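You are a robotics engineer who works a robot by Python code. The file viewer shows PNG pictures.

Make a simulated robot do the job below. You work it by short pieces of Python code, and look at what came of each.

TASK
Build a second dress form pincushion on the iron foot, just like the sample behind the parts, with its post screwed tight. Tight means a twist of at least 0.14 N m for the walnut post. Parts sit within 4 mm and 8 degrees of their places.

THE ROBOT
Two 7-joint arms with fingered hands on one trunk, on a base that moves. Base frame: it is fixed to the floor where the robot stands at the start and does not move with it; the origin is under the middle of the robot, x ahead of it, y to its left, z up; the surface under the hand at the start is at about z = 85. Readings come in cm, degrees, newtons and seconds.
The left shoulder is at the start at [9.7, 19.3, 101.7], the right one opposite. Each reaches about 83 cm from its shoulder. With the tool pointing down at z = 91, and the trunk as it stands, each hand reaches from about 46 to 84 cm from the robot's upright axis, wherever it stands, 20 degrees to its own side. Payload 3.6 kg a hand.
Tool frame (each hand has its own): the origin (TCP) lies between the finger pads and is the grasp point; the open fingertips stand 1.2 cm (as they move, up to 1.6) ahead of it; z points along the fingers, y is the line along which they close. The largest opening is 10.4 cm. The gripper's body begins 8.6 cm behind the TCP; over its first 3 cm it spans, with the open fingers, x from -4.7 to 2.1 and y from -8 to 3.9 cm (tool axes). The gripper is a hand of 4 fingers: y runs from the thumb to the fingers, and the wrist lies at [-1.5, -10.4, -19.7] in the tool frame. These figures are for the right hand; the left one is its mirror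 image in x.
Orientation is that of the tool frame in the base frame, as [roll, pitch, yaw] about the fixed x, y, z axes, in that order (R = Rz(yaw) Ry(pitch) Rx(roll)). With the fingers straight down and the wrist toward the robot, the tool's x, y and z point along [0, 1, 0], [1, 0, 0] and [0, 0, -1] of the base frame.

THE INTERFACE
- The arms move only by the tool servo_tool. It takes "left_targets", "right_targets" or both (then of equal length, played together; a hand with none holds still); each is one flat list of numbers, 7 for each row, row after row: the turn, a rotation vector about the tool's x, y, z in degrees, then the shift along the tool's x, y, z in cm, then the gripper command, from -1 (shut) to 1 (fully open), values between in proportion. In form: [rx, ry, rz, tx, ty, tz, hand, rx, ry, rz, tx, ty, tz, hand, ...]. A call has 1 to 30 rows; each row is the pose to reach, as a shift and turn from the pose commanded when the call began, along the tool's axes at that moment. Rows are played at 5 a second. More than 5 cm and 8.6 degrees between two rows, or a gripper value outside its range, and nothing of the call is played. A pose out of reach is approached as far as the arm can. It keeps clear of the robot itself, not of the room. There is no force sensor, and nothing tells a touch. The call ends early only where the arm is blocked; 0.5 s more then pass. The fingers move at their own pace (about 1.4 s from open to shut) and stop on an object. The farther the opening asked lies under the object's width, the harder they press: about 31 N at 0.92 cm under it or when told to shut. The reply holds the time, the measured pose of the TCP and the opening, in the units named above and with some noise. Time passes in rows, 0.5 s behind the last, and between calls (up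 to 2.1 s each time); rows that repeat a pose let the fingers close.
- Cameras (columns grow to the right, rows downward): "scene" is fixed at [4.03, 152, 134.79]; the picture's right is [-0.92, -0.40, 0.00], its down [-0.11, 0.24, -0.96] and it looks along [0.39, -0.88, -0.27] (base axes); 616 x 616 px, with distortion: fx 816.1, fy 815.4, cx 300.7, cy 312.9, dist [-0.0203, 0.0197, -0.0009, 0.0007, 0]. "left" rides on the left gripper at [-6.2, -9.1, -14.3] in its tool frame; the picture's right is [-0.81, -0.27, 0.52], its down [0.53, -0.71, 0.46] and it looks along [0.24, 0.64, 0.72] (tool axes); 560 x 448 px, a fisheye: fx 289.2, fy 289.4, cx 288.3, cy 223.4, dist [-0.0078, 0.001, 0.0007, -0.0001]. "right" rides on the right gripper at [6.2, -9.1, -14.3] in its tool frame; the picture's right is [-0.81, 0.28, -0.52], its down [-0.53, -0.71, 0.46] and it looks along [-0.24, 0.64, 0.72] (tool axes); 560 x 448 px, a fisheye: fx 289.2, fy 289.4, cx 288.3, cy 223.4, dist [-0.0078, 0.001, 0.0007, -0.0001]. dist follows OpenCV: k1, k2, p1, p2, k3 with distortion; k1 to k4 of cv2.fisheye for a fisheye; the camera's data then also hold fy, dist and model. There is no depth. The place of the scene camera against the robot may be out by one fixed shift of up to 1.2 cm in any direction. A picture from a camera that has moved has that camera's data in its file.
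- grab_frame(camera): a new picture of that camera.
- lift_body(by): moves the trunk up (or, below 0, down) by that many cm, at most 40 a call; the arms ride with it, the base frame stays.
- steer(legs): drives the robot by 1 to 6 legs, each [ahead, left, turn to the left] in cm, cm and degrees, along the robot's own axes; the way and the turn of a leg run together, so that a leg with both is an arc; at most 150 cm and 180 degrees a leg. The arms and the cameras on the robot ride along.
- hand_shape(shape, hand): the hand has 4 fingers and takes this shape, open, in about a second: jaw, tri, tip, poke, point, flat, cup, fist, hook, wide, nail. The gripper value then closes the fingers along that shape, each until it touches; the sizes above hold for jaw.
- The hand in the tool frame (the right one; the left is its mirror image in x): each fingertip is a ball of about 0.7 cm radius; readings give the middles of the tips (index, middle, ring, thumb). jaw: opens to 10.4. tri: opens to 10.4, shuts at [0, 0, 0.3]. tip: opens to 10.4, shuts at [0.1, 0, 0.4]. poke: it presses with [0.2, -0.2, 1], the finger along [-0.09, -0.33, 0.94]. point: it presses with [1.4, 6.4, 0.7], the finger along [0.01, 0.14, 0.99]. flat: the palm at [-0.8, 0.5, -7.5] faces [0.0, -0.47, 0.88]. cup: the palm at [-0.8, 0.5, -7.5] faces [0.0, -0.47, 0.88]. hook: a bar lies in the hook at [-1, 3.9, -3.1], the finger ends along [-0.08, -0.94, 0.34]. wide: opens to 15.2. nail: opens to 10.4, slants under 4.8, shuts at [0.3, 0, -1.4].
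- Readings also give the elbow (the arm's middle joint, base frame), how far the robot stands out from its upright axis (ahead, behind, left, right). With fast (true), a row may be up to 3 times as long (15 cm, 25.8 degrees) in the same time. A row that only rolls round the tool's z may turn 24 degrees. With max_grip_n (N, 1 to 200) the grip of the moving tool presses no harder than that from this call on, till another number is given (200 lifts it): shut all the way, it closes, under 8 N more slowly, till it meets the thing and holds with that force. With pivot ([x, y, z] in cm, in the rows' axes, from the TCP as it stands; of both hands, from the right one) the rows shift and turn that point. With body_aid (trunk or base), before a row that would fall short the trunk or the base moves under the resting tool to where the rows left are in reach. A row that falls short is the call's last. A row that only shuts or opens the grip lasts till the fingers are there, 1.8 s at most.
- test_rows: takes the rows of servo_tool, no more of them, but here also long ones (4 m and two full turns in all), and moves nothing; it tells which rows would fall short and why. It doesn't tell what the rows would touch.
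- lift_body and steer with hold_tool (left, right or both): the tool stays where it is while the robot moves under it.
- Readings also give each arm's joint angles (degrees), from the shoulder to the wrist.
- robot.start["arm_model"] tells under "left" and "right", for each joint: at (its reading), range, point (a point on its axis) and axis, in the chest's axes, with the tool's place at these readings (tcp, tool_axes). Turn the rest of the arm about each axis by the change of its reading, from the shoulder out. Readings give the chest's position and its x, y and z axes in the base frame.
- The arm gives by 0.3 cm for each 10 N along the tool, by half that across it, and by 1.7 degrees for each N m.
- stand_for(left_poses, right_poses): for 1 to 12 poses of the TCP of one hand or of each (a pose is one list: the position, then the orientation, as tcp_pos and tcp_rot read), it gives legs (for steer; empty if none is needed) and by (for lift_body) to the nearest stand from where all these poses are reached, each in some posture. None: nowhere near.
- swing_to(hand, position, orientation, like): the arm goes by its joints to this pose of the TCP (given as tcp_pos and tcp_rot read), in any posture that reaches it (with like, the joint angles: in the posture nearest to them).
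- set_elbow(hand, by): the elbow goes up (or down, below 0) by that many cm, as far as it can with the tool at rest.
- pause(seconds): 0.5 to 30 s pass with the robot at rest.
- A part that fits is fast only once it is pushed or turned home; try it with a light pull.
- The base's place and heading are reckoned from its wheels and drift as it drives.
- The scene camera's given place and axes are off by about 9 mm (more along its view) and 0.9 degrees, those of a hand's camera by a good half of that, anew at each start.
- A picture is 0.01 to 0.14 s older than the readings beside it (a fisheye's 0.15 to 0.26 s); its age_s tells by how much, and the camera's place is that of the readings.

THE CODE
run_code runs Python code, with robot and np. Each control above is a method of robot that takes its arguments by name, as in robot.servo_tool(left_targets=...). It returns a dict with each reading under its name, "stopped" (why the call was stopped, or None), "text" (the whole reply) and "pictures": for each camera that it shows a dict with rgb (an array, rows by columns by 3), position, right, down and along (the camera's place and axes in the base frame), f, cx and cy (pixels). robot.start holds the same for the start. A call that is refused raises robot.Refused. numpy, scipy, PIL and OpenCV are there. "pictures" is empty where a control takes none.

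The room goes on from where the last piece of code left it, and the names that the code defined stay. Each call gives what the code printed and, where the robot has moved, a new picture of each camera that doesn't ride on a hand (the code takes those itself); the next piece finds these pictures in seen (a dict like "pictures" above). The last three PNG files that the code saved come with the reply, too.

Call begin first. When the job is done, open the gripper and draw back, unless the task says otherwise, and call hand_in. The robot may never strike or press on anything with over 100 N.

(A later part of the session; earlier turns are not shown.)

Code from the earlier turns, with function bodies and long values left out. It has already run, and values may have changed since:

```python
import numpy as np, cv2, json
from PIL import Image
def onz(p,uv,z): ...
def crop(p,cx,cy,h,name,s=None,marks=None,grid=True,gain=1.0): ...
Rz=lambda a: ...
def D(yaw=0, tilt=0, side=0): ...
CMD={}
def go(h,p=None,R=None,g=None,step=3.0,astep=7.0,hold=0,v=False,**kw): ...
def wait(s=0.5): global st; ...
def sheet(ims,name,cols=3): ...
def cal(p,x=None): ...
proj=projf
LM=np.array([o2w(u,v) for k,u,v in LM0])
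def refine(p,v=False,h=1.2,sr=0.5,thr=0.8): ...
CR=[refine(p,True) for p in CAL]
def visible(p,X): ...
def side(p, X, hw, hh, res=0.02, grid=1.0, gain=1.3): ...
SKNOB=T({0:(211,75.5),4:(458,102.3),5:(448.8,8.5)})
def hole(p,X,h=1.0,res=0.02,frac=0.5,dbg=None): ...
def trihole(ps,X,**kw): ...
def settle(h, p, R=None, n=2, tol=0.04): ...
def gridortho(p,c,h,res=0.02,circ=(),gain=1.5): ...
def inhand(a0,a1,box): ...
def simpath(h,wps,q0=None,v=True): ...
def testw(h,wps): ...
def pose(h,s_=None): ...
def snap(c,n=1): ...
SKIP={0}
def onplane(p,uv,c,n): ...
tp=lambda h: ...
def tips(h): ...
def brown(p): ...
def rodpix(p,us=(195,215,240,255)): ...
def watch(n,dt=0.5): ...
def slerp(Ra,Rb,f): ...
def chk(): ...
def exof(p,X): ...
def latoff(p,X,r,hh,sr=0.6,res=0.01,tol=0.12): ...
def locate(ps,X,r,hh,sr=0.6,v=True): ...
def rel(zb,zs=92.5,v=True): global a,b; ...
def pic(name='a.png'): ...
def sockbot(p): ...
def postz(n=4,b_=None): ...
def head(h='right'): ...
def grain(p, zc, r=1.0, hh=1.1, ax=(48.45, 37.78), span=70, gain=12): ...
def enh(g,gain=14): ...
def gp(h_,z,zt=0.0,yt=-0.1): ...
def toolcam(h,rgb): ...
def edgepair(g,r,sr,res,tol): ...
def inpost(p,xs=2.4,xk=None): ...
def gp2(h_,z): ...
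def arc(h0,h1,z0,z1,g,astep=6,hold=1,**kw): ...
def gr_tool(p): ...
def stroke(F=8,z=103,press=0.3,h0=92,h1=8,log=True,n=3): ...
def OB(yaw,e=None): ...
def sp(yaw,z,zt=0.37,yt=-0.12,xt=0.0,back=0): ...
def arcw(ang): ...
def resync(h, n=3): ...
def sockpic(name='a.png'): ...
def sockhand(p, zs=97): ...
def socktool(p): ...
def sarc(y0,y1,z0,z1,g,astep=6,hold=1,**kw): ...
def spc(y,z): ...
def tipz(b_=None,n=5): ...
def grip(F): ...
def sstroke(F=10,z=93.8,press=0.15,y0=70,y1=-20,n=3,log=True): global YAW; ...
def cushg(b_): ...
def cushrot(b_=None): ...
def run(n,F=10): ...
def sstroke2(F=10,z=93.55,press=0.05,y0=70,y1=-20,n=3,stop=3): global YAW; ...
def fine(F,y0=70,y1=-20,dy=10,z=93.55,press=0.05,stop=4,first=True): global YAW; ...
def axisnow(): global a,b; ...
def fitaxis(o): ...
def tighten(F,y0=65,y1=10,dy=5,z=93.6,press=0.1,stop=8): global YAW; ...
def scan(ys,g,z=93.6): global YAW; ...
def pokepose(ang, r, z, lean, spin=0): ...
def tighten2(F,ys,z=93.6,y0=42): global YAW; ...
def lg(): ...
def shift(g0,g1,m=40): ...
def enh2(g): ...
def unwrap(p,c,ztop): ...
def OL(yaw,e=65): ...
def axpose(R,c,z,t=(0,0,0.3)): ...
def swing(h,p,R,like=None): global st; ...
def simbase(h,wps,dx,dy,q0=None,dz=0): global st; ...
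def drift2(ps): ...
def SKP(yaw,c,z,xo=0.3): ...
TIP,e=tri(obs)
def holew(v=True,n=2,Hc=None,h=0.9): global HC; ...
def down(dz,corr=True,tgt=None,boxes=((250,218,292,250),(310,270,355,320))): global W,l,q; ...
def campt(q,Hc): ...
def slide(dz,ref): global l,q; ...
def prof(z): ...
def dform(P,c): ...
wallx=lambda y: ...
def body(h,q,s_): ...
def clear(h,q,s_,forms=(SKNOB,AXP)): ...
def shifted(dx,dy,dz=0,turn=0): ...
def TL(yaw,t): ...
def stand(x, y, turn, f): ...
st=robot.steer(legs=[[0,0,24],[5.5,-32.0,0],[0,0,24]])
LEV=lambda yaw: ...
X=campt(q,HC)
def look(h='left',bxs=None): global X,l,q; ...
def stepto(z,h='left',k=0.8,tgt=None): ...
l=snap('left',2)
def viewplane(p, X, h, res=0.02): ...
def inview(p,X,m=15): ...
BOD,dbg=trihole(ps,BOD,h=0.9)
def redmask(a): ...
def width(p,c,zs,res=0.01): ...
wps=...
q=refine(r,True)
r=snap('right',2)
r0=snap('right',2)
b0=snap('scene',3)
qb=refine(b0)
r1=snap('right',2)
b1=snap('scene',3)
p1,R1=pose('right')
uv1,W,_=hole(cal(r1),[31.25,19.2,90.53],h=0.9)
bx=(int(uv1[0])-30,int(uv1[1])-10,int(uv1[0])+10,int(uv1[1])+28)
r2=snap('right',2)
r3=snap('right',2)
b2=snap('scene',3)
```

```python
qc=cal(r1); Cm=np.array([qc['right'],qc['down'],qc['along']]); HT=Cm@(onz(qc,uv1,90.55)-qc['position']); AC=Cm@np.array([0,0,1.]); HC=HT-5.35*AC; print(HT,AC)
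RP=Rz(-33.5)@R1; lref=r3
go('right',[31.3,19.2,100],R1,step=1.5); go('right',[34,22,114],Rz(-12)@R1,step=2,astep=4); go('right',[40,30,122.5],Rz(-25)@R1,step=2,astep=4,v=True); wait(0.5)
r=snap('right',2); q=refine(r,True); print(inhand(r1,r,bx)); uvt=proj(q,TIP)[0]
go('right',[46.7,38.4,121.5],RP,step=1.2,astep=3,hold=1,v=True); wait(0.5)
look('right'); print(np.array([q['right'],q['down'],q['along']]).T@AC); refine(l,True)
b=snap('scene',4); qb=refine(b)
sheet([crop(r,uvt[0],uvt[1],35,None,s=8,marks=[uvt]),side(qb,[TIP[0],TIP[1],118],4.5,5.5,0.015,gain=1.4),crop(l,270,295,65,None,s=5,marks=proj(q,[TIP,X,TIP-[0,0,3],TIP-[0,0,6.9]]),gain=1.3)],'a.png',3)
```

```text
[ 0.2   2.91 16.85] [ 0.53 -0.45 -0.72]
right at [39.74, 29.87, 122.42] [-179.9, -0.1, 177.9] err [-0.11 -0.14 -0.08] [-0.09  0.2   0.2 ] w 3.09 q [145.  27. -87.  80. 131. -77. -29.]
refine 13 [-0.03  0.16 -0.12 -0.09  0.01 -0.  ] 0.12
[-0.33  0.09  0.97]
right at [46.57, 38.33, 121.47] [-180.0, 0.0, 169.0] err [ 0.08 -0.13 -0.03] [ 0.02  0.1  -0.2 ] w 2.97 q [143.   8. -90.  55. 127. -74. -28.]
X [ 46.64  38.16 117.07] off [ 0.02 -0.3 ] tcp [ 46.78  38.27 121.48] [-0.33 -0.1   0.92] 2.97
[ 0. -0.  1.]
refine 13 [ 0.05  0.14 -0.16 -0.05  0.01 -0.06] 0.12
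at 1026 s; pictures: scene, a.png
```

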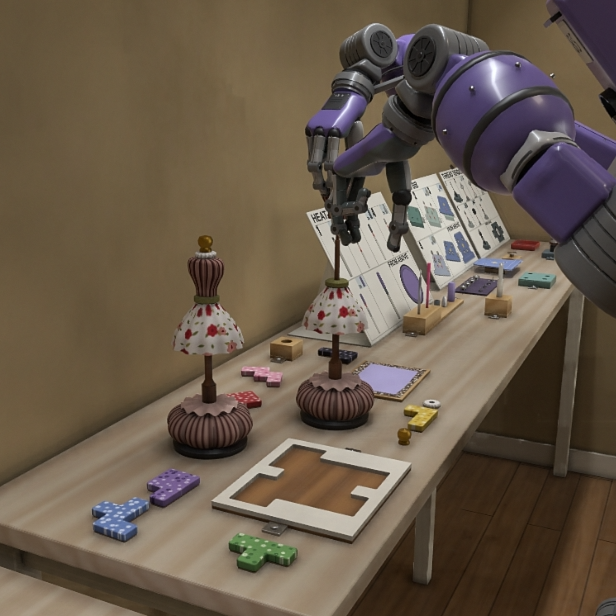

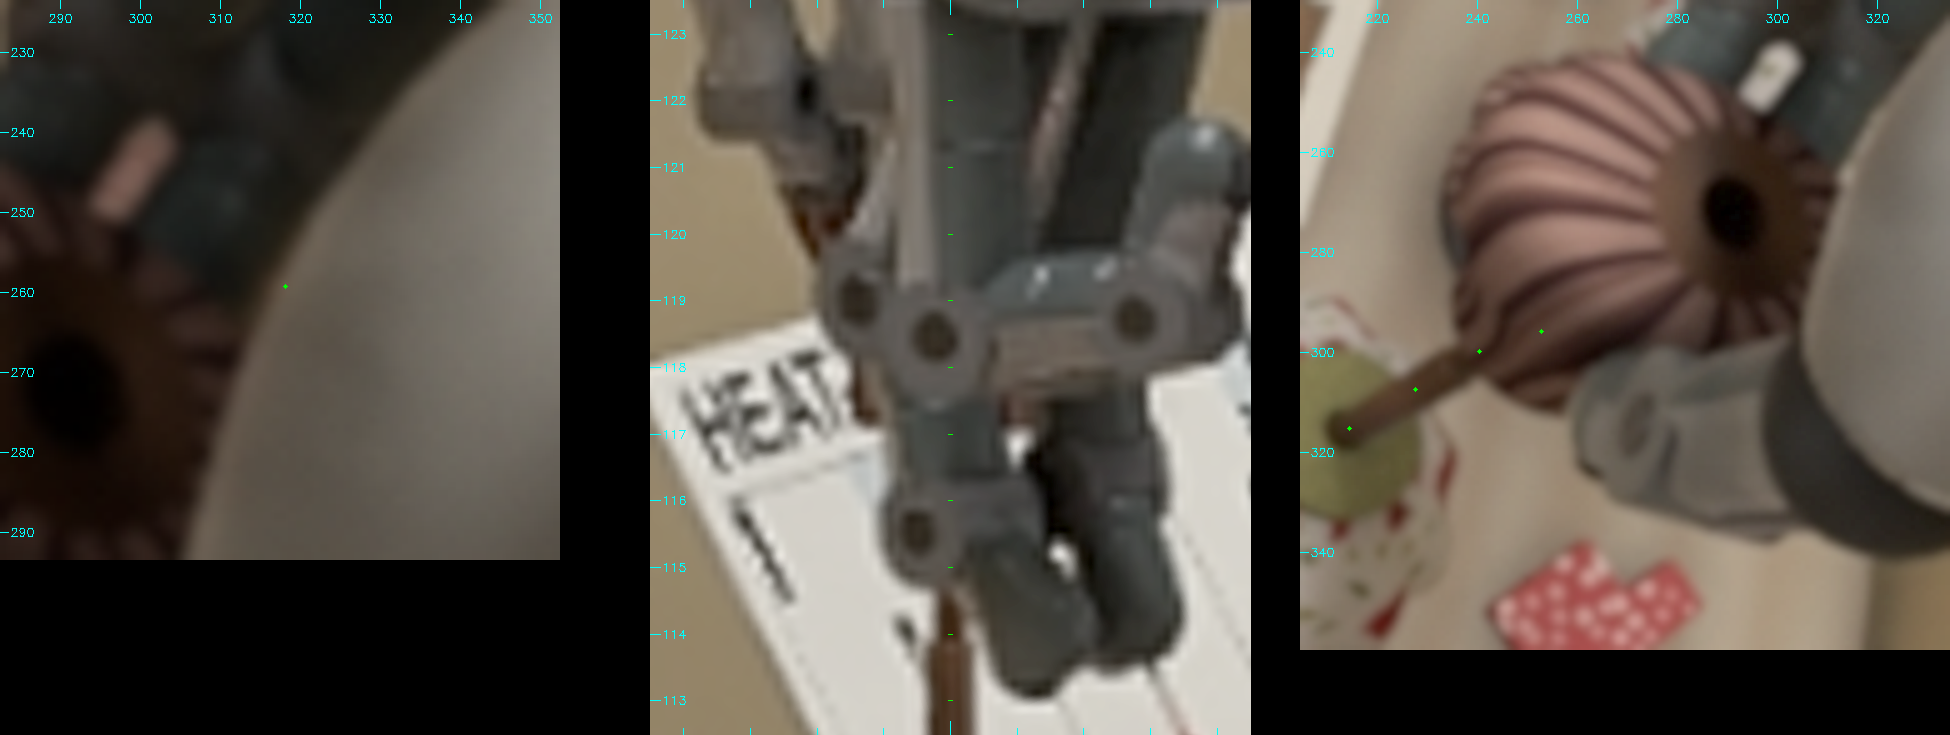

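```python
go('left',[26,76,104],D(0,0),v=True)
TG=np.array([46.62,38.42,0])
look('right'); stepto(116.2,'right',k=1,tgt=TG); stepto(115.5,'right',tgt=TG)
b=snap('scene',4); qb=refine(b,True)
sheet([side(qb,[TIP[0],TIP[1],117],4.5,5,0.0125,gain=1.4),crop(l,270,295,65,None,s=6,marks=proj(q,[TIP,X,TIP-[0,0,3],TIP-[0,0,6.9]]),gain=1.3)],'a.png',2)
```

```text
left at [25.42, 76.22, 104.07] [179.7, -0.2, 90.1] err [-0.1   0.31  0.07] [ 0.2  -0.3  -0.31] w 4.95 q [-37.  64.  86. 122.  86. -75.   6.]
X [ 46.64  38.15 117.08] off [ 0.02 -0.31] tcp [ 46.81  38.24 121.47] [-0.47 -0.12  0.92] 2.97
X [ 46.71  38.46 116.2 ] off [0.09 0.  ] tcp [ 46.81  38.56 120.54] [-0.49 -0.14  0.92] 2.97
X [ 46.52  38.46 115.45] off [-0.1 -0. ] tcp [ 46.6   38.61 119.82] [-0.45 -0.14  0.92] 2.97
refine 7 [-0.01  0.05 -0.06  0.02  0.   -0.02] 0.24
at 1031 s; pictures: scene, a.png
```

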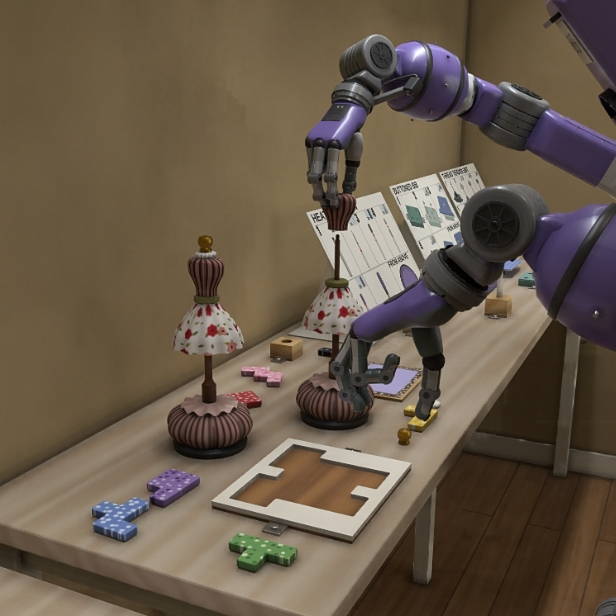

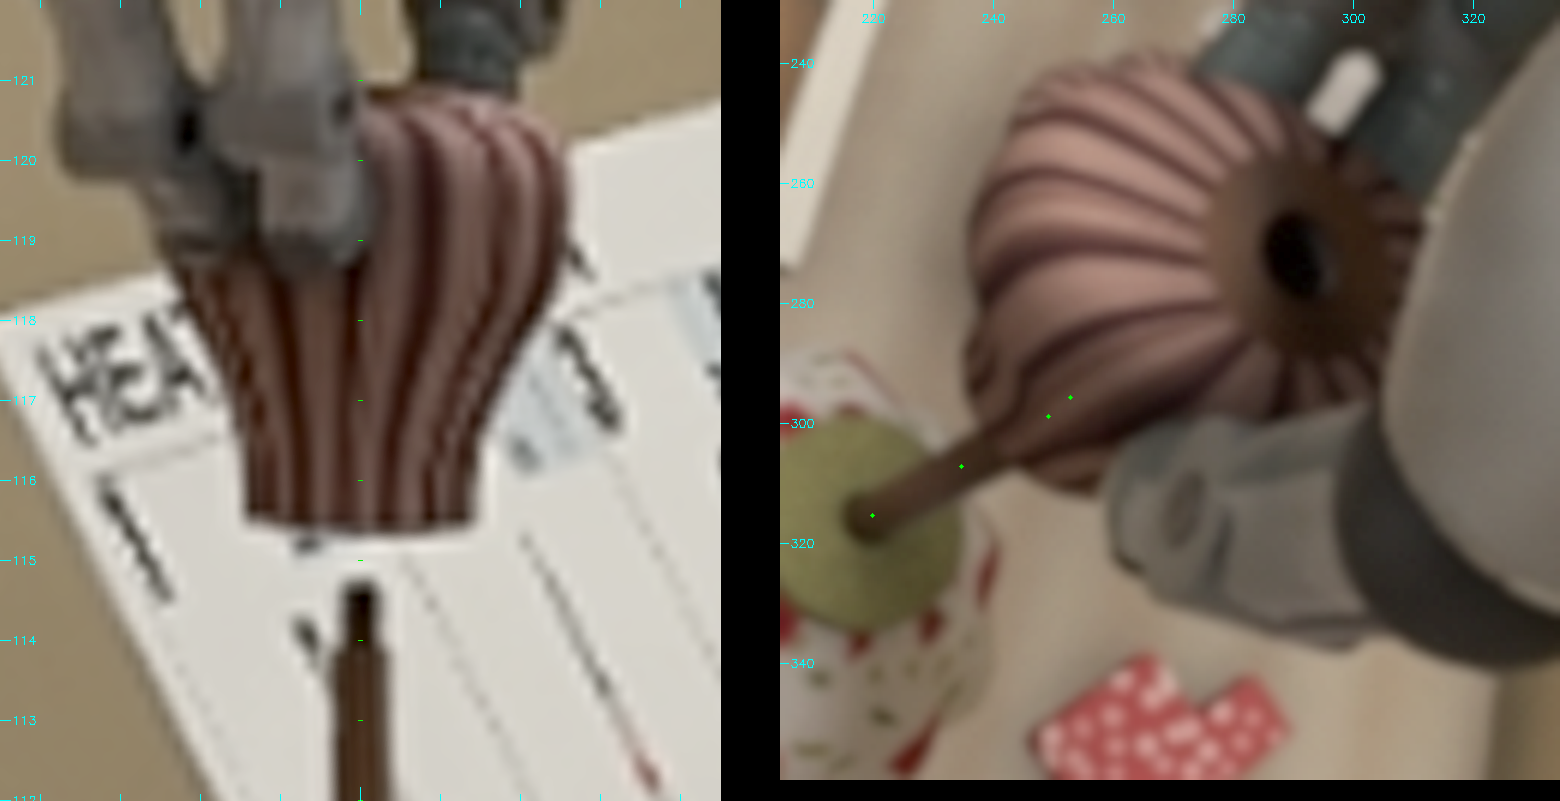

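```python
TG=np.array([46.53,38.46,0]); bx=(250,250,300,292); lref=l; ims=[]
for z in [115.0,114.6,114.25,113.9,113.55,113.1]:
    stepto(z,'right',tgt=TG,k=0.6); s_=inhand(lref,l,bx)
    if np.abs(s_[:2]).max()>1.5: print('shift',s_); break
b=snap('scene',4); qb=refine(b)
sheet([side(qb,[TIP[0],TIP[1],115],4.5,5,0.0125,gain=1.4),crop(l,270,295,65,None,s=6,marks=proj(q,[TIP,X,TIP-[0,0,3],TIP-[0,0,6.9]]),gain=1.3)],'a.png',2)
```

```text
X [ 46.6   38.42 115.09] off [-0.01 -0.04] tcp [ 46.63  38.59 119.45] [0.01 0.   1.  ] 2.97
X [ 46.59  38.44 114.61] off [-0.03 -0.02] tcp [ 46.74  38.5  118.93] [0.1  0.07 1.  ] 2.97
X [ 46.51  38.43 114.18] off [-0.1  -0.03] tcp [ 46.7   38.56 118.54] [0.11 0.34 0.99] 2.97
X [ 46.55  38.47 113.96] off [-0.06  0.01] tcp [ 46.7   38.46 118.23] [0.13 0.33 0.99] 2.97
X [ 46.51  38.41 113.51] off [-0.11 -0.05] tcp [ 46.66  38.47 117.82] [-0.06  0.4   0.99] 2.97
X [ 46.51  38.42 113.15] off [-0.1  -0.04] tcp [ 46.82  38.54 117.52] [0.07 0.33 0.99] 2.97
at 1039 s; pictures: scene, a.png
```

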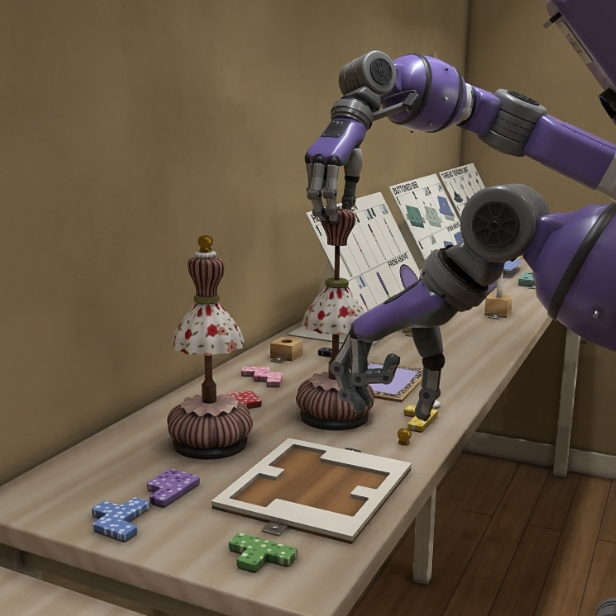

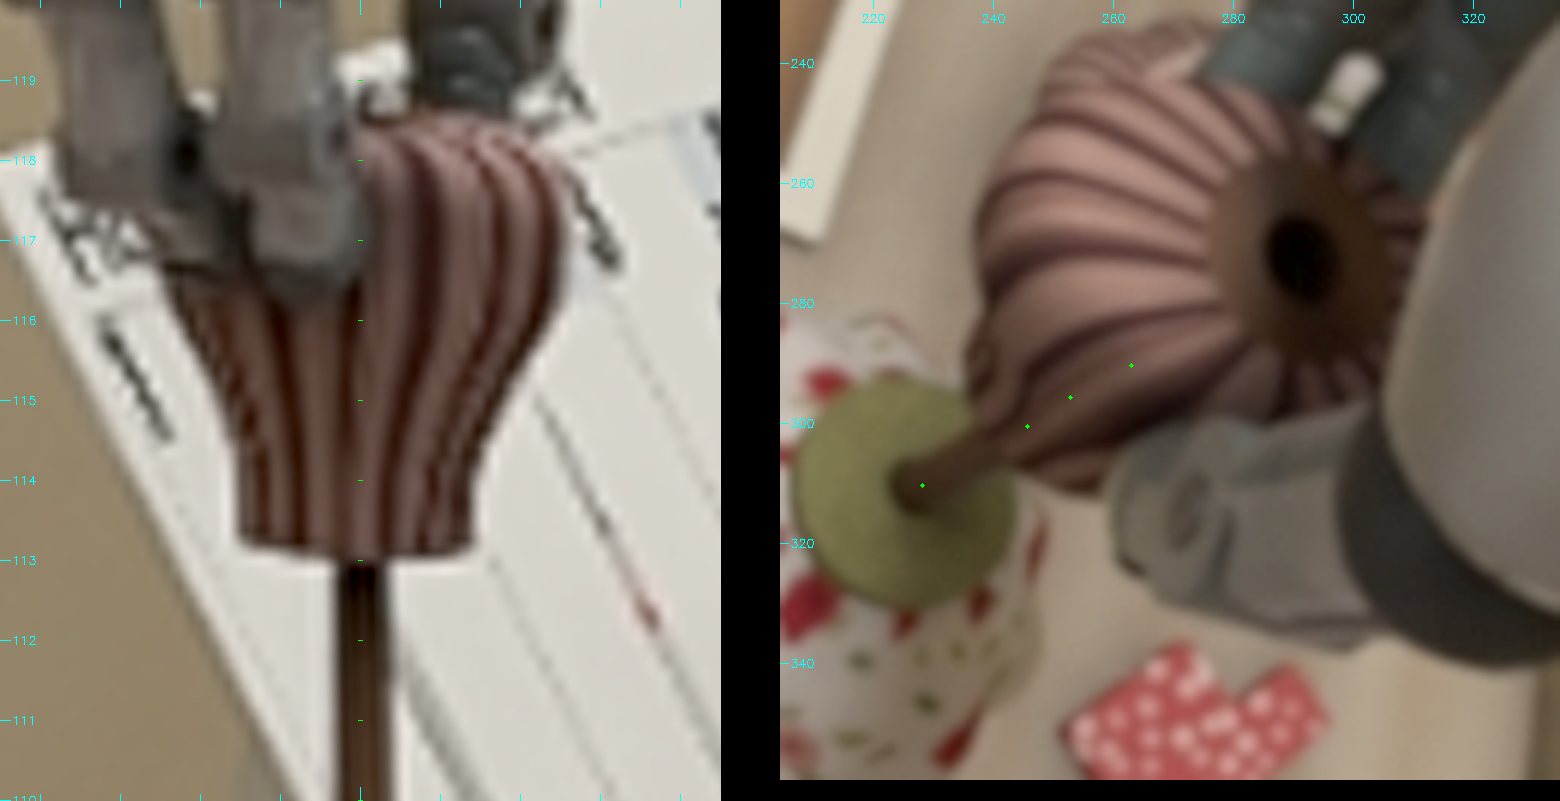

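```python
TG=np.array([46.48,38.43,0])
for z in [112.3,111.4,110.5,109.6,108.8,108.25,107.95]:
    stepto(z,'right',tgt=TG,k=0.6); s_=inhand(lref,l,(250,250,283,292))
    if np.abs(s_[:2]).max()>2.0: print('shift',s_); break
b=snap('scene',4); qb=refine(b)
sheet([side(qb,[TIP[0],TIP[1],111],4.5,5,0.0125,gain=1.4),crop(l,275,285,65,None,s=6,gain=1.3)],'a.png',2)
```

```text
X [ 46.56  38.41 112.29] off [-0.05 -0.05] tcp [ 46.75  38.51 116.5 ] [-0.05  0.39  0.98] 2.97
X [ 46.54  38.43 111.42] off [-0.08 -0.03] tcp [ 46.65  38.61 115.7 ] [0.6  0.7  0.98] 2.96
X [ 46.38  38.38 110.41] off [-0.24 -0.08] tcp [ 46.64  38.52 114.84] [-0.18  1.13  0.99] 2.96
X [ 46.52  38.45 109.58] off [-0.09 -0.01] tcp [ 46.65  38.65 113.91] [0.62 0.11 0.99] 3.2
X [ 46.51  38.43 108.85] off [-0.11 -0.03] tcp [ 46.67  38.56 113.2 ] [ 1.25 -0.47  0.98] 3.22
X [ 46.48  38.44 108.23] off [-0.13 -0.02] tcp [ 46.55  38.53 112.56] [1.21 0.01 0.98] 3.21
X [ 46.47  38.44 108.01] off [-0.14 -0.02] tcp [ 46.64  38.51 112.33] [ 1.15 -0.18  0.98] 3.21
at 1049 s; pictures: scene, a.png
```

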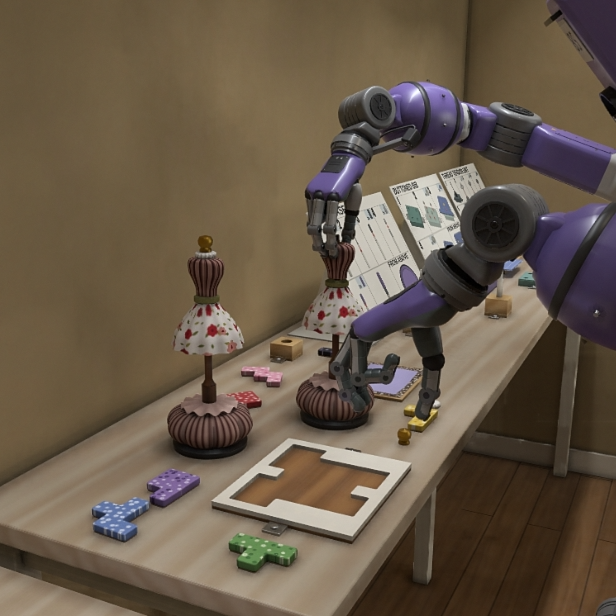

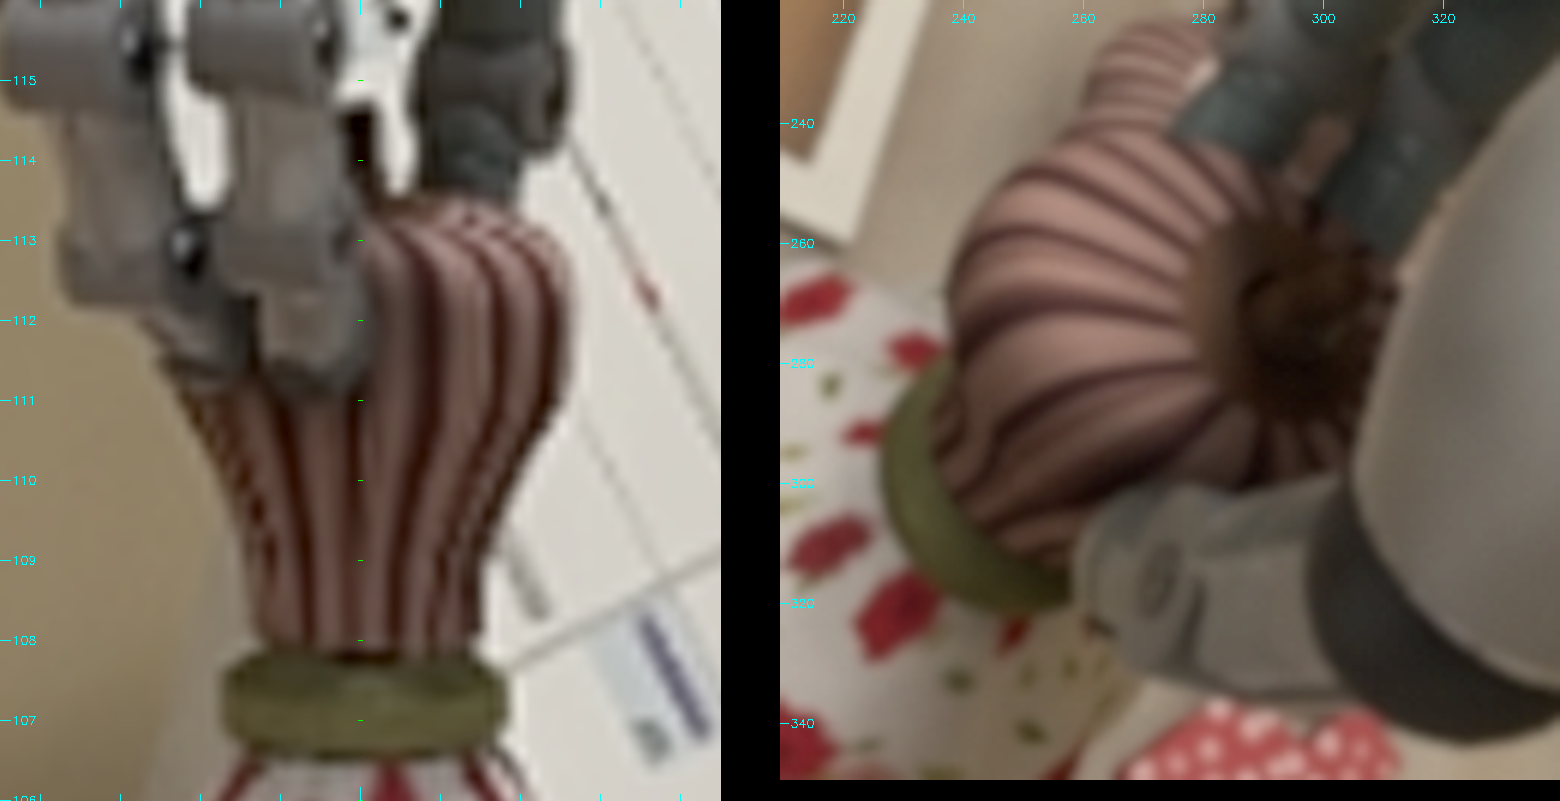

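```python
go('right',CMD['right'][0]+[0,0,-0.17],hold=1)
go('right',g=0.05,hold=3,v=True); wait(0.5)
p0=CMD['right'][0].copy()
go('right',p0+[0,0,3],step=0.8); go('right',p0+[0,0,8],step=1.5); go('right',[36,28,118],D(70),step=2.5,v=True); wait(0.5)
r=snap('right',2); b=snap('scene',4); qb=refine(b)
sheet([side(qb,[TIP[0],TIP[1],110],6,7,0.015),side(qb,[SKNOB[0],SKNOB[1],110],6,7,0.015)],'a.png',2)
Image.fromarray(cv2.resize(r['rgb'],None,fx=2,fy=2,interpolation=cv2.INTER_CUBIC)).save('b.png')
print(width(qb,TIP,[111.4,111.8,112.2]))
```

```text
right at [46.37, 38.56, 112.27] [179.9, 0.1, 169.1] err [ 0.1  -0.25  0.04] [ 0.1  -0.02 -0.1 ] w 5.4 q [136.  13. -95.  69. 123. -62. -25.]
right at [35.83, 27.95, 117.86] [-180.0, 0.3, 160.4] err [-0.04 -0.03 -0.14] [-0.1  -0.28 -0.01] w 5.4 q [151.  39. -96. 106. 121. -61.  -3.]
(-69, array([5.02, 5.08, 4.97]))
at 1057 s; pictures: scene, a.png, b.png
```

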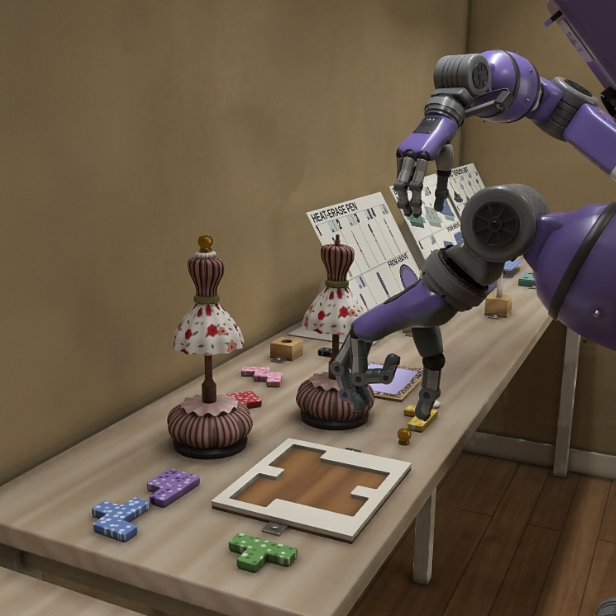

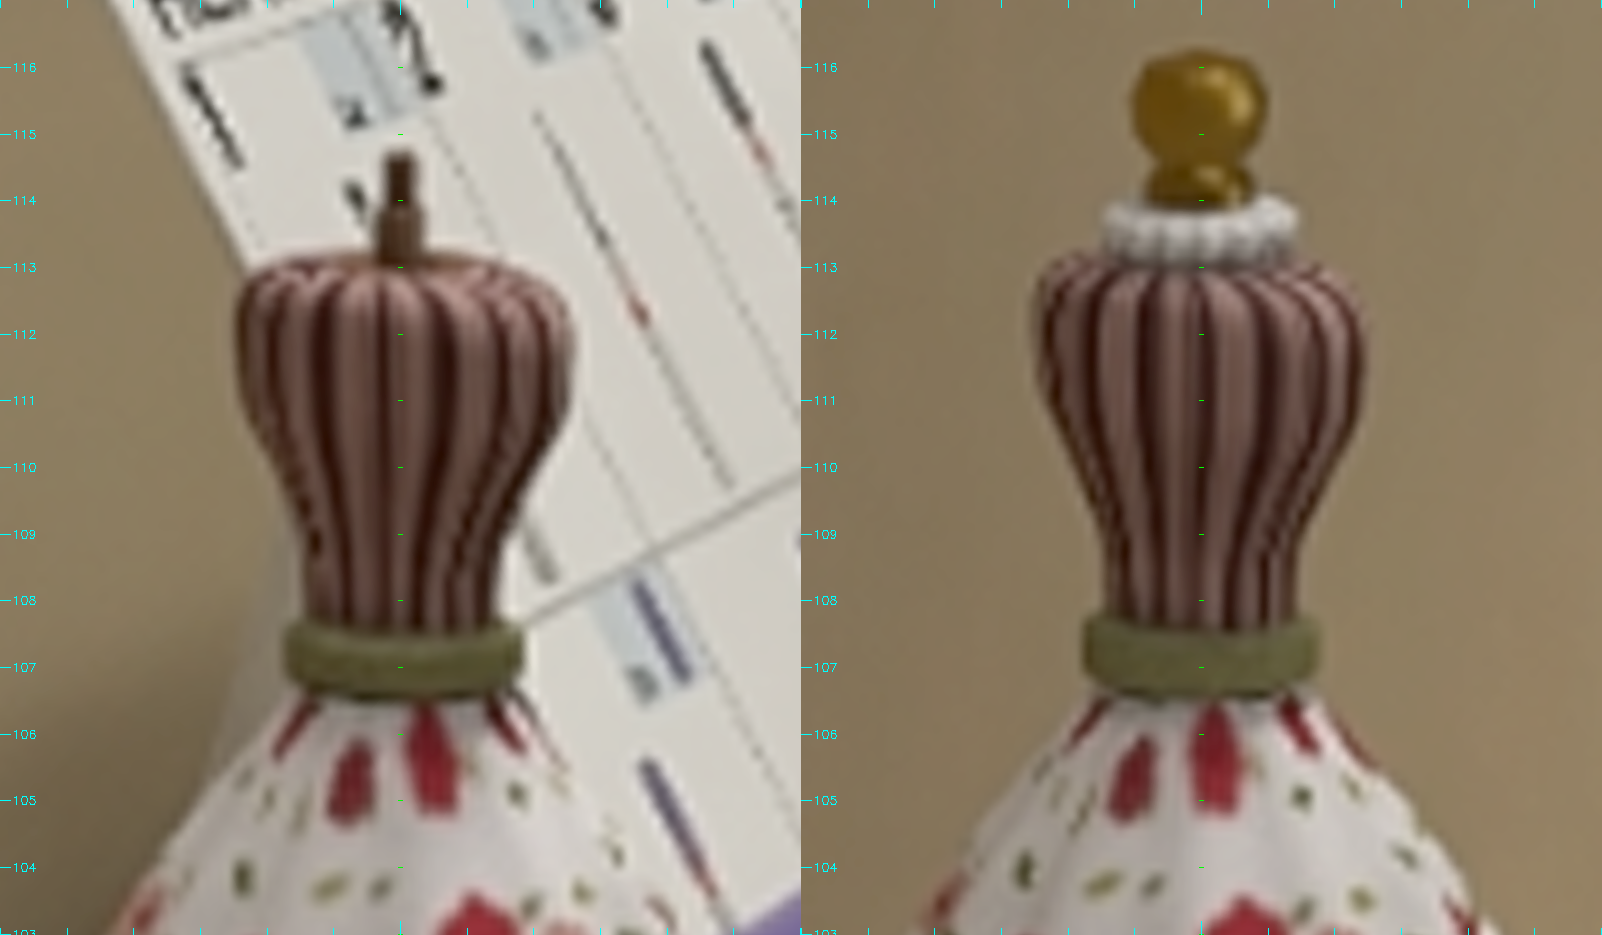

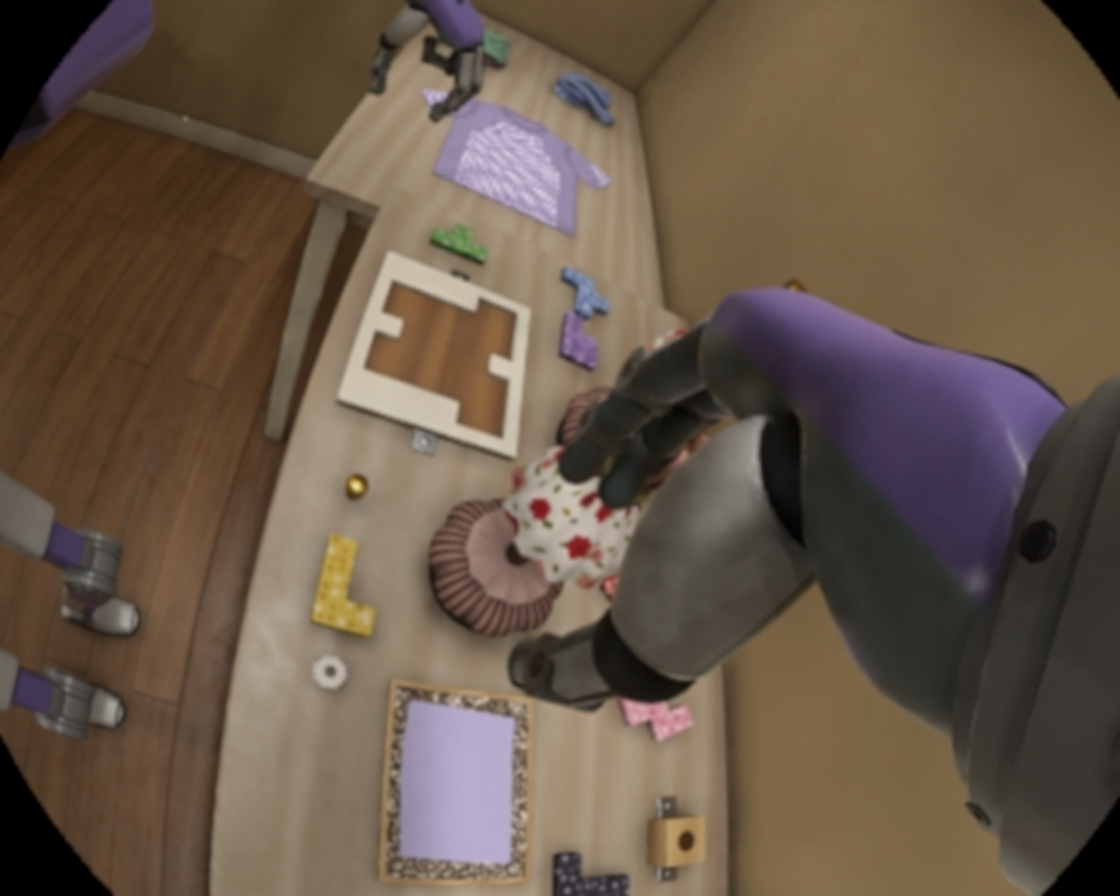

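```python
resync('right'); go('right',[34,18,108],D(70),v=True)
resync('left')
wps=[(np.array([34,70,120.]),D(-10)),(np.array([50,64,123.]),D(-20)),(np.array([55,64,123.]),D(-20)),(np.array([56,58,123.]),D(-10)),(np.array([42,47,123.]),D(-20)),(np.array([43,41,123.]),D(-10))]
print(testw('left',wps)); V=[]
for i,(p,R) in enumerate(wps):
    go('left',p,R,hold=1)
    if i>=2: wait(0.5); V.append(refine(snap('left',2),True))
sheet([gridortho(V[0],[SKNOB[0],SKNOB[1],112.2],4,0.02),gridortho(V[1],[SKNOB[0],SKNOB[1],112.2],4,0.02),gridortho(V[2],[TIP[0],TIP[1],112.2],4,0.02),gridortho(V[3],[TIP[0],TIP[1],112.2],4,0.02)],'a.png',4)
for v,c in zip(V,[SKNOB,SKNOB,TIP,TIP]): print(v['position'][:2]-np.array(c)[:2],v['position'][2])
```

```text
right at [33.79, 17.77, 108.07] [-179.9, 0.2, 160.5] err [-0.15 -0.2   0.07] [-0.16 -0.15  0.09] w 5.4 q [ 143.   61. -102.  121.  114.  -57.  -12.]
9
every row is in reach
left fingertips at the last pose, as now bent (base frame): [[46.2, 39.5, 122.5], [46.4, 41.2, 122.5], [42.9, 43.5, 128.5], [39.9, 41.5, 122.7]]
refine 6 [-0.02 -0.07 -0.    0.13  0.03  0.05] 0.17
refine 4 [-0.01 -0.04  0.01  0.07  0.    0.06] 0.17
refine 17 [ 0.01 -0.   -0.08 -0.15  0.1  -0.02] 0.11
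refine 16 [-0.   -0.11 -0.03  0.04 -0.03  0.08] 0.08
[-15.23   5.72] 137.95843462081604
[-13.6  -2.2] 137.90887334951057
[-15.4    5.56] 137.9759127309194
[-13.58  -2.12] 137.88423641869667
at 1069 s; pictures: scene, a.png
```

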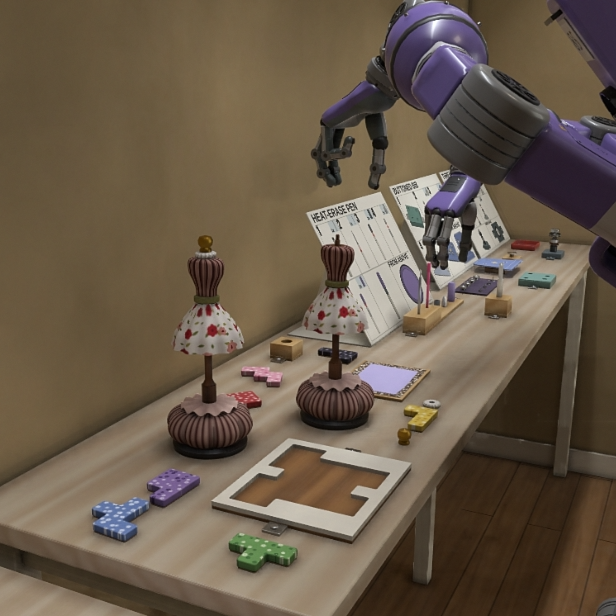

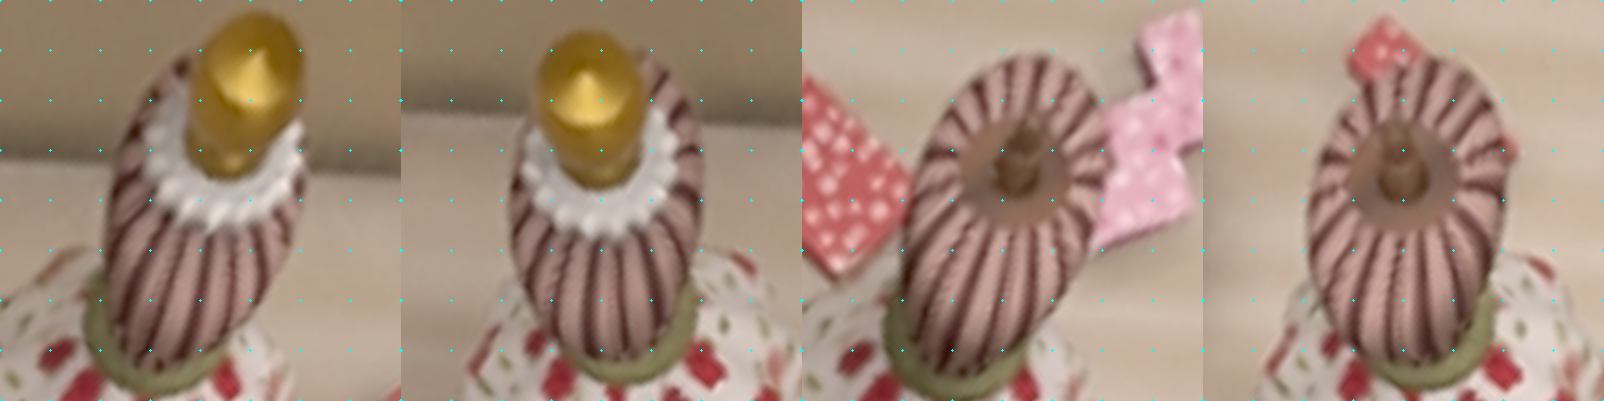

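```python
resync('left'); go('left',[34,62,121],D(-10)); go('left',[26,78,108],D(0))
COL=np.array([33.42,27.68,86.05])
ps=[p for p in list(CR) if visible(p,COL)]
COL,dbg=trihole(ps,COL,h=0.85)
b=snap('scene',6); qb=refine(b)
sheet([gridortho(V[3],[34,28,85.8],8,0.025,circ=()),side(qb,COL-[0,0,0.3],2.5,2,0.008,gain=1.2),side(qb,[SKNOB[0],SKNOB[1],113.7],2.5,2,0.008,gain=1.2)],'a.png',3)
KN=np.array([33.45,43.62,86.6])
sheet([viewplane(p,KN,2,0.015) for p in list(CR)+[qb]+V[2:] if inview(p,KN) and (p['cam']=='scene' or visible(p,KN))],'b.png',7)
```

```text
[33.45 27.59 86.09] 0.3 [np.float64(0.83), np.float64(0.88), np.float64(0.86), np.float64(0.86), np.float64(0.9), np.float64(0.79), np.float64(0.75), np.float64(0.85), np.float64(0.87), np.float64(0.87), np.float64(0.87), np.float64(0.89), np.float64(0.85), np.float64(0.85), np.float64(0.88), np.float64(0.91), np.float64(0.89), np.float64(0.86)]
at 1073 s; pictures: scene, a.png, b.png
```

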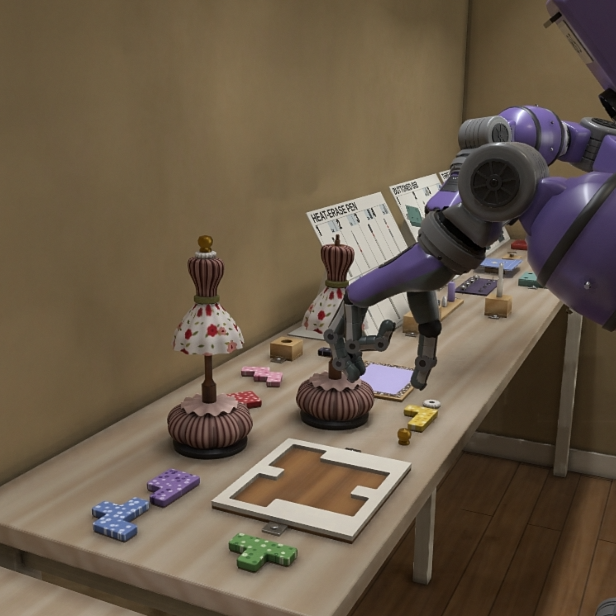

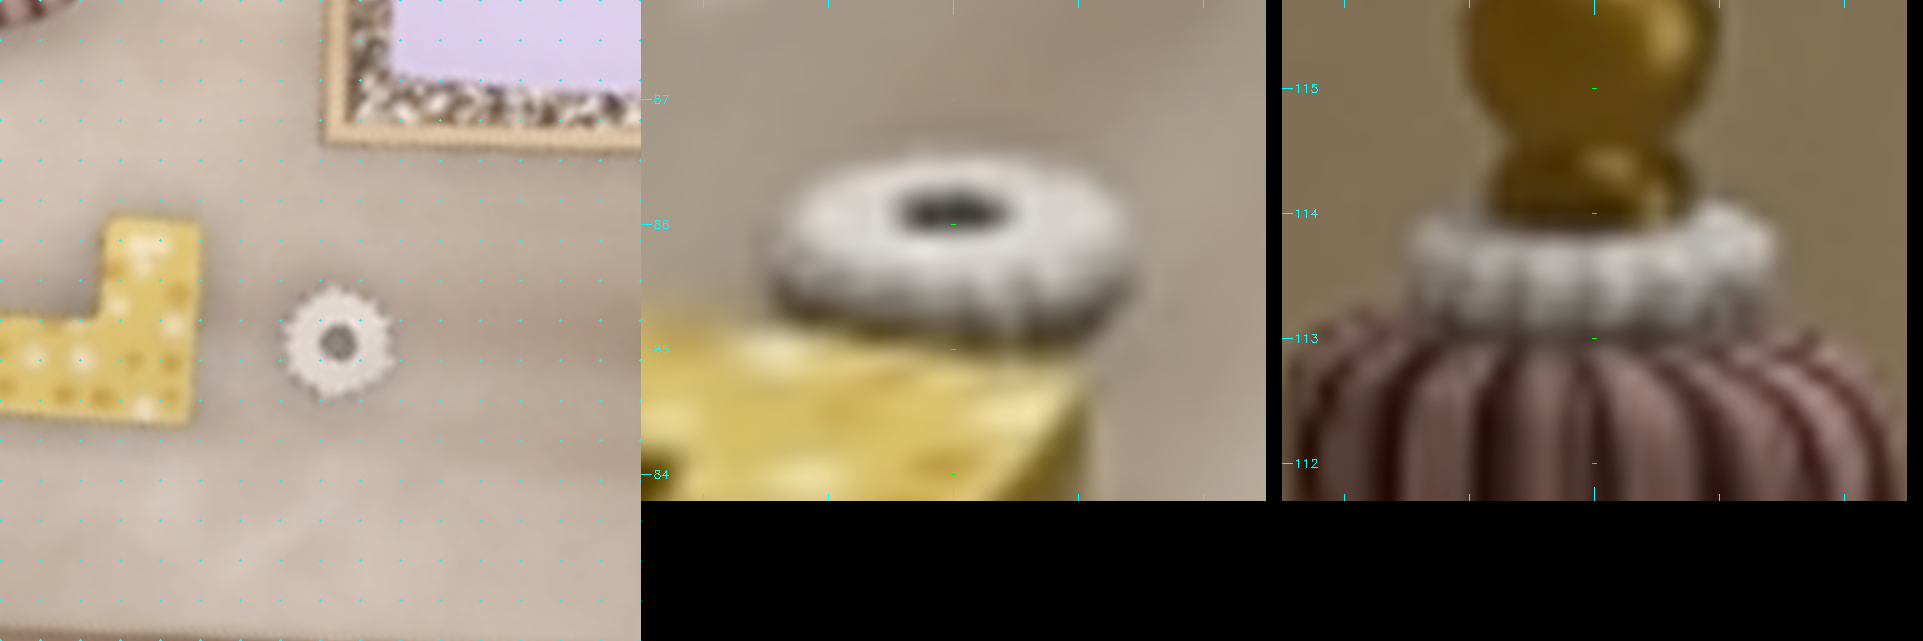

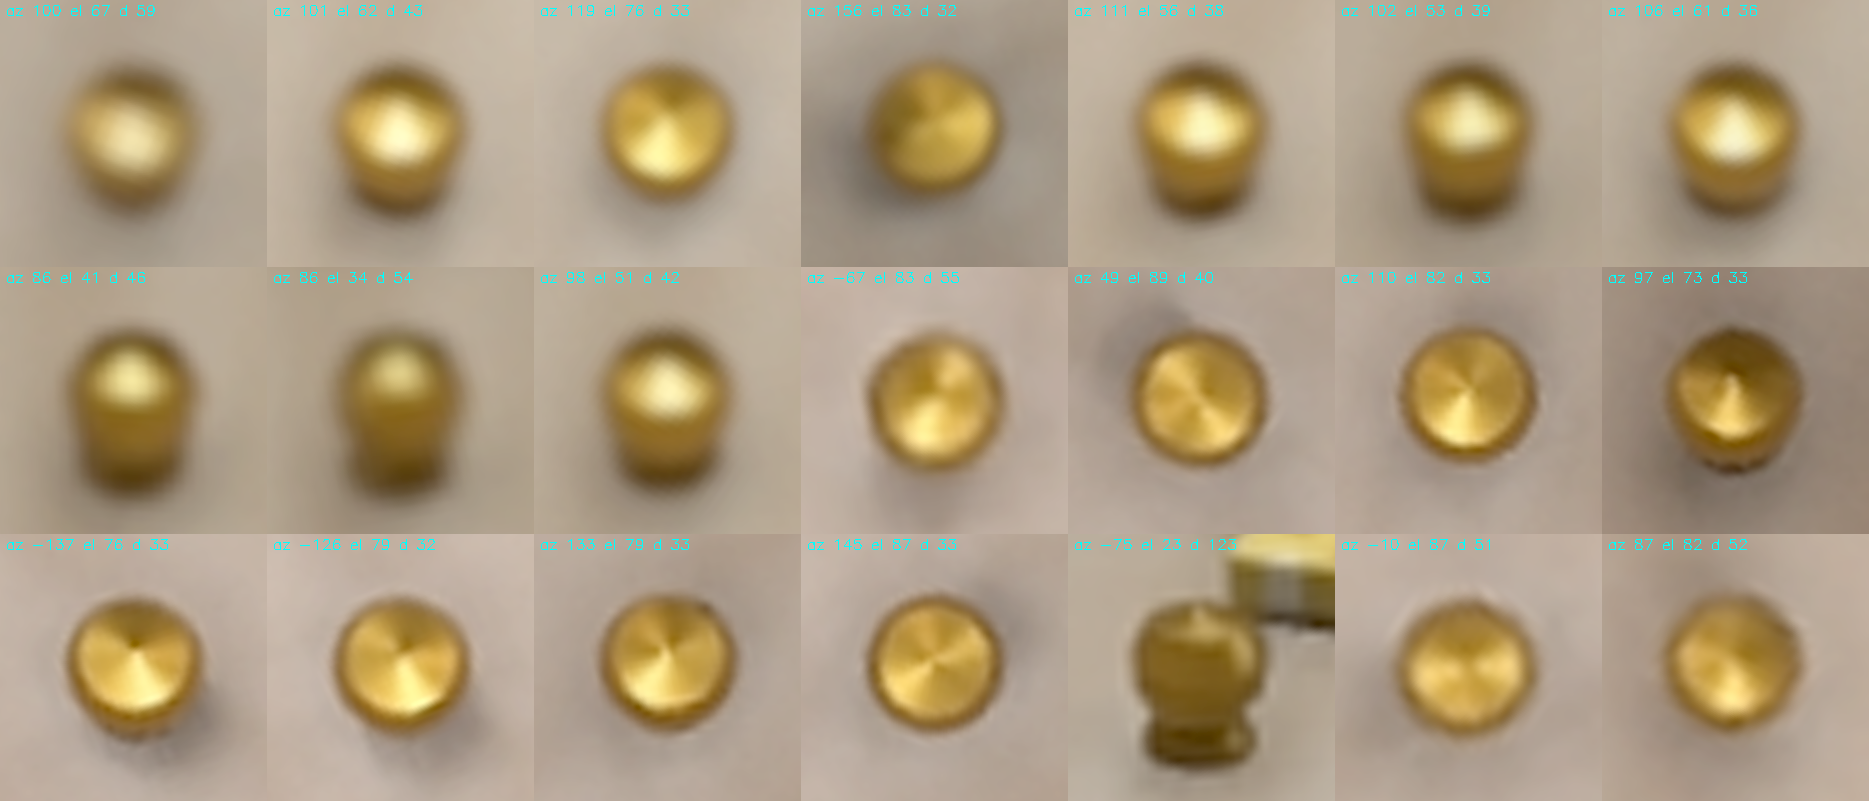

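```python
SKIP.add(13); LM[13]=np.array([500.,500,0])
resync('right'); RC=D(8)
wps=[(np.array([33.5,24,102.]),D(35)),(np.array([33.55,27.6,94.]),RC),(np.array([33.55,27.6,86.2]),RC),(np.array([33.55,27.6,104.]),RC),(np.array([38,30,118.]),D(25)),(np.array([46.6,38.4,117.]),D(35)),(np.array([46.6,38.4,113.9]),D(35))]
simpath('right',wps); print(testw('right',wps))
go('right',*wps[0],g=-0.12,v=True); go('right',*wps[1],step=2,v=True)
go('right',[33.55,27.6,88.5],RC,step=1.5,hold=1); settle('right',[33.55,27.6,88.5],RC); wait(0.5)
r=snap('right',2); print(hole(cal(r),COL,h=0.85)[1:],tp('right'))
b=snap('scene',3); qb=refine(b)
sheet([gridortho(cal(r),COL,6,0.02),side(qb,COL+[0,0,2],6,6,0.02)],'a.png',2)
```

```text
[ 33.5  24.  102. ] [ 147.   46. -114.  135.   69.  -54.   64.] err 0.01 elb [ 20. -11. 129.] wr [ 26.  17. 122.]
[33.55 27.6  94.  ] [ 134.   27. -116.  133.   51.  -75.  109.] err 0.01 elb [ 27.  -2. 125.] wr [ 23.  25. 114.]
[33.55 27.6  86.2 ] [ 124.   24. -123.  128.   37.  -74.  114.] err 0.0 elb [ 28.  -0. 120.] wr [ 23.  25. 106.]
[ 33.55  27.6  104.  ] [ 147.   30. -106.  132.   71.  -76.   99.] err 0.0 elb [ 24.  -3. 131.] wr [ 23.  25. 124.]
[ 38.  30. 118.] [154.  31. -95. 110.  94. -72.  59.] err 0.0 elb [ 21.  -4. 135.] wr [ 29.  24. 138.]
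[ 46.6  38.4 117. ] [145.  13. -94.  81.  95. -66.  37.] err 0.0 elb [ 26.   6. 132.] wr [ 39.  31. 137.]
[ 46.6  38.4 113.9] [143.  14. -96.  85.  92. -63.  40.] err 0.0 elb [ 27.   5. 131.] wr [ 39.  31. 134.]
12
every row is in reach
right fingertips at the last pose, as now bent (base frame): [[48.7, 41.3, 113.5], [49.8, 39.8, 113.5], [47.4, 36.2, 119.4], [43.5, 36.5, 113.6]]
right at [33.29, 24.22, 102.05] [179.8, 0.2, 125.4] err [-0.1   0.26  0.05] [-0.05 -0.28 -0.01] w 4.54 q [ 146.   46. -112.  135.   70.  -55.   64.]
right at [33.43, 27.47, 94.05] [-179.8, -0.1, 98.6] err [ 0.01 -0.09  0.05] [0.07 0.21 0.19] w 4.54 q [ 133.   28. -113.  134.   51.  -76.  107.]
right settled [33.52 27.64 88.61] [-0.03  0.04  0.11] [-0.4  -0.06  0.09] w 4.54
(array([33.46, 27.66, 86.09]), np.float64(0.8737473496516047)) [[36.34 28.91 88.2 ]
 [36.64 27.16 88.24]
 [33.22 25.08 94.08]
 [30.44 27.16 88.31]]
at 1079 s; pictures: scene, a.png
```

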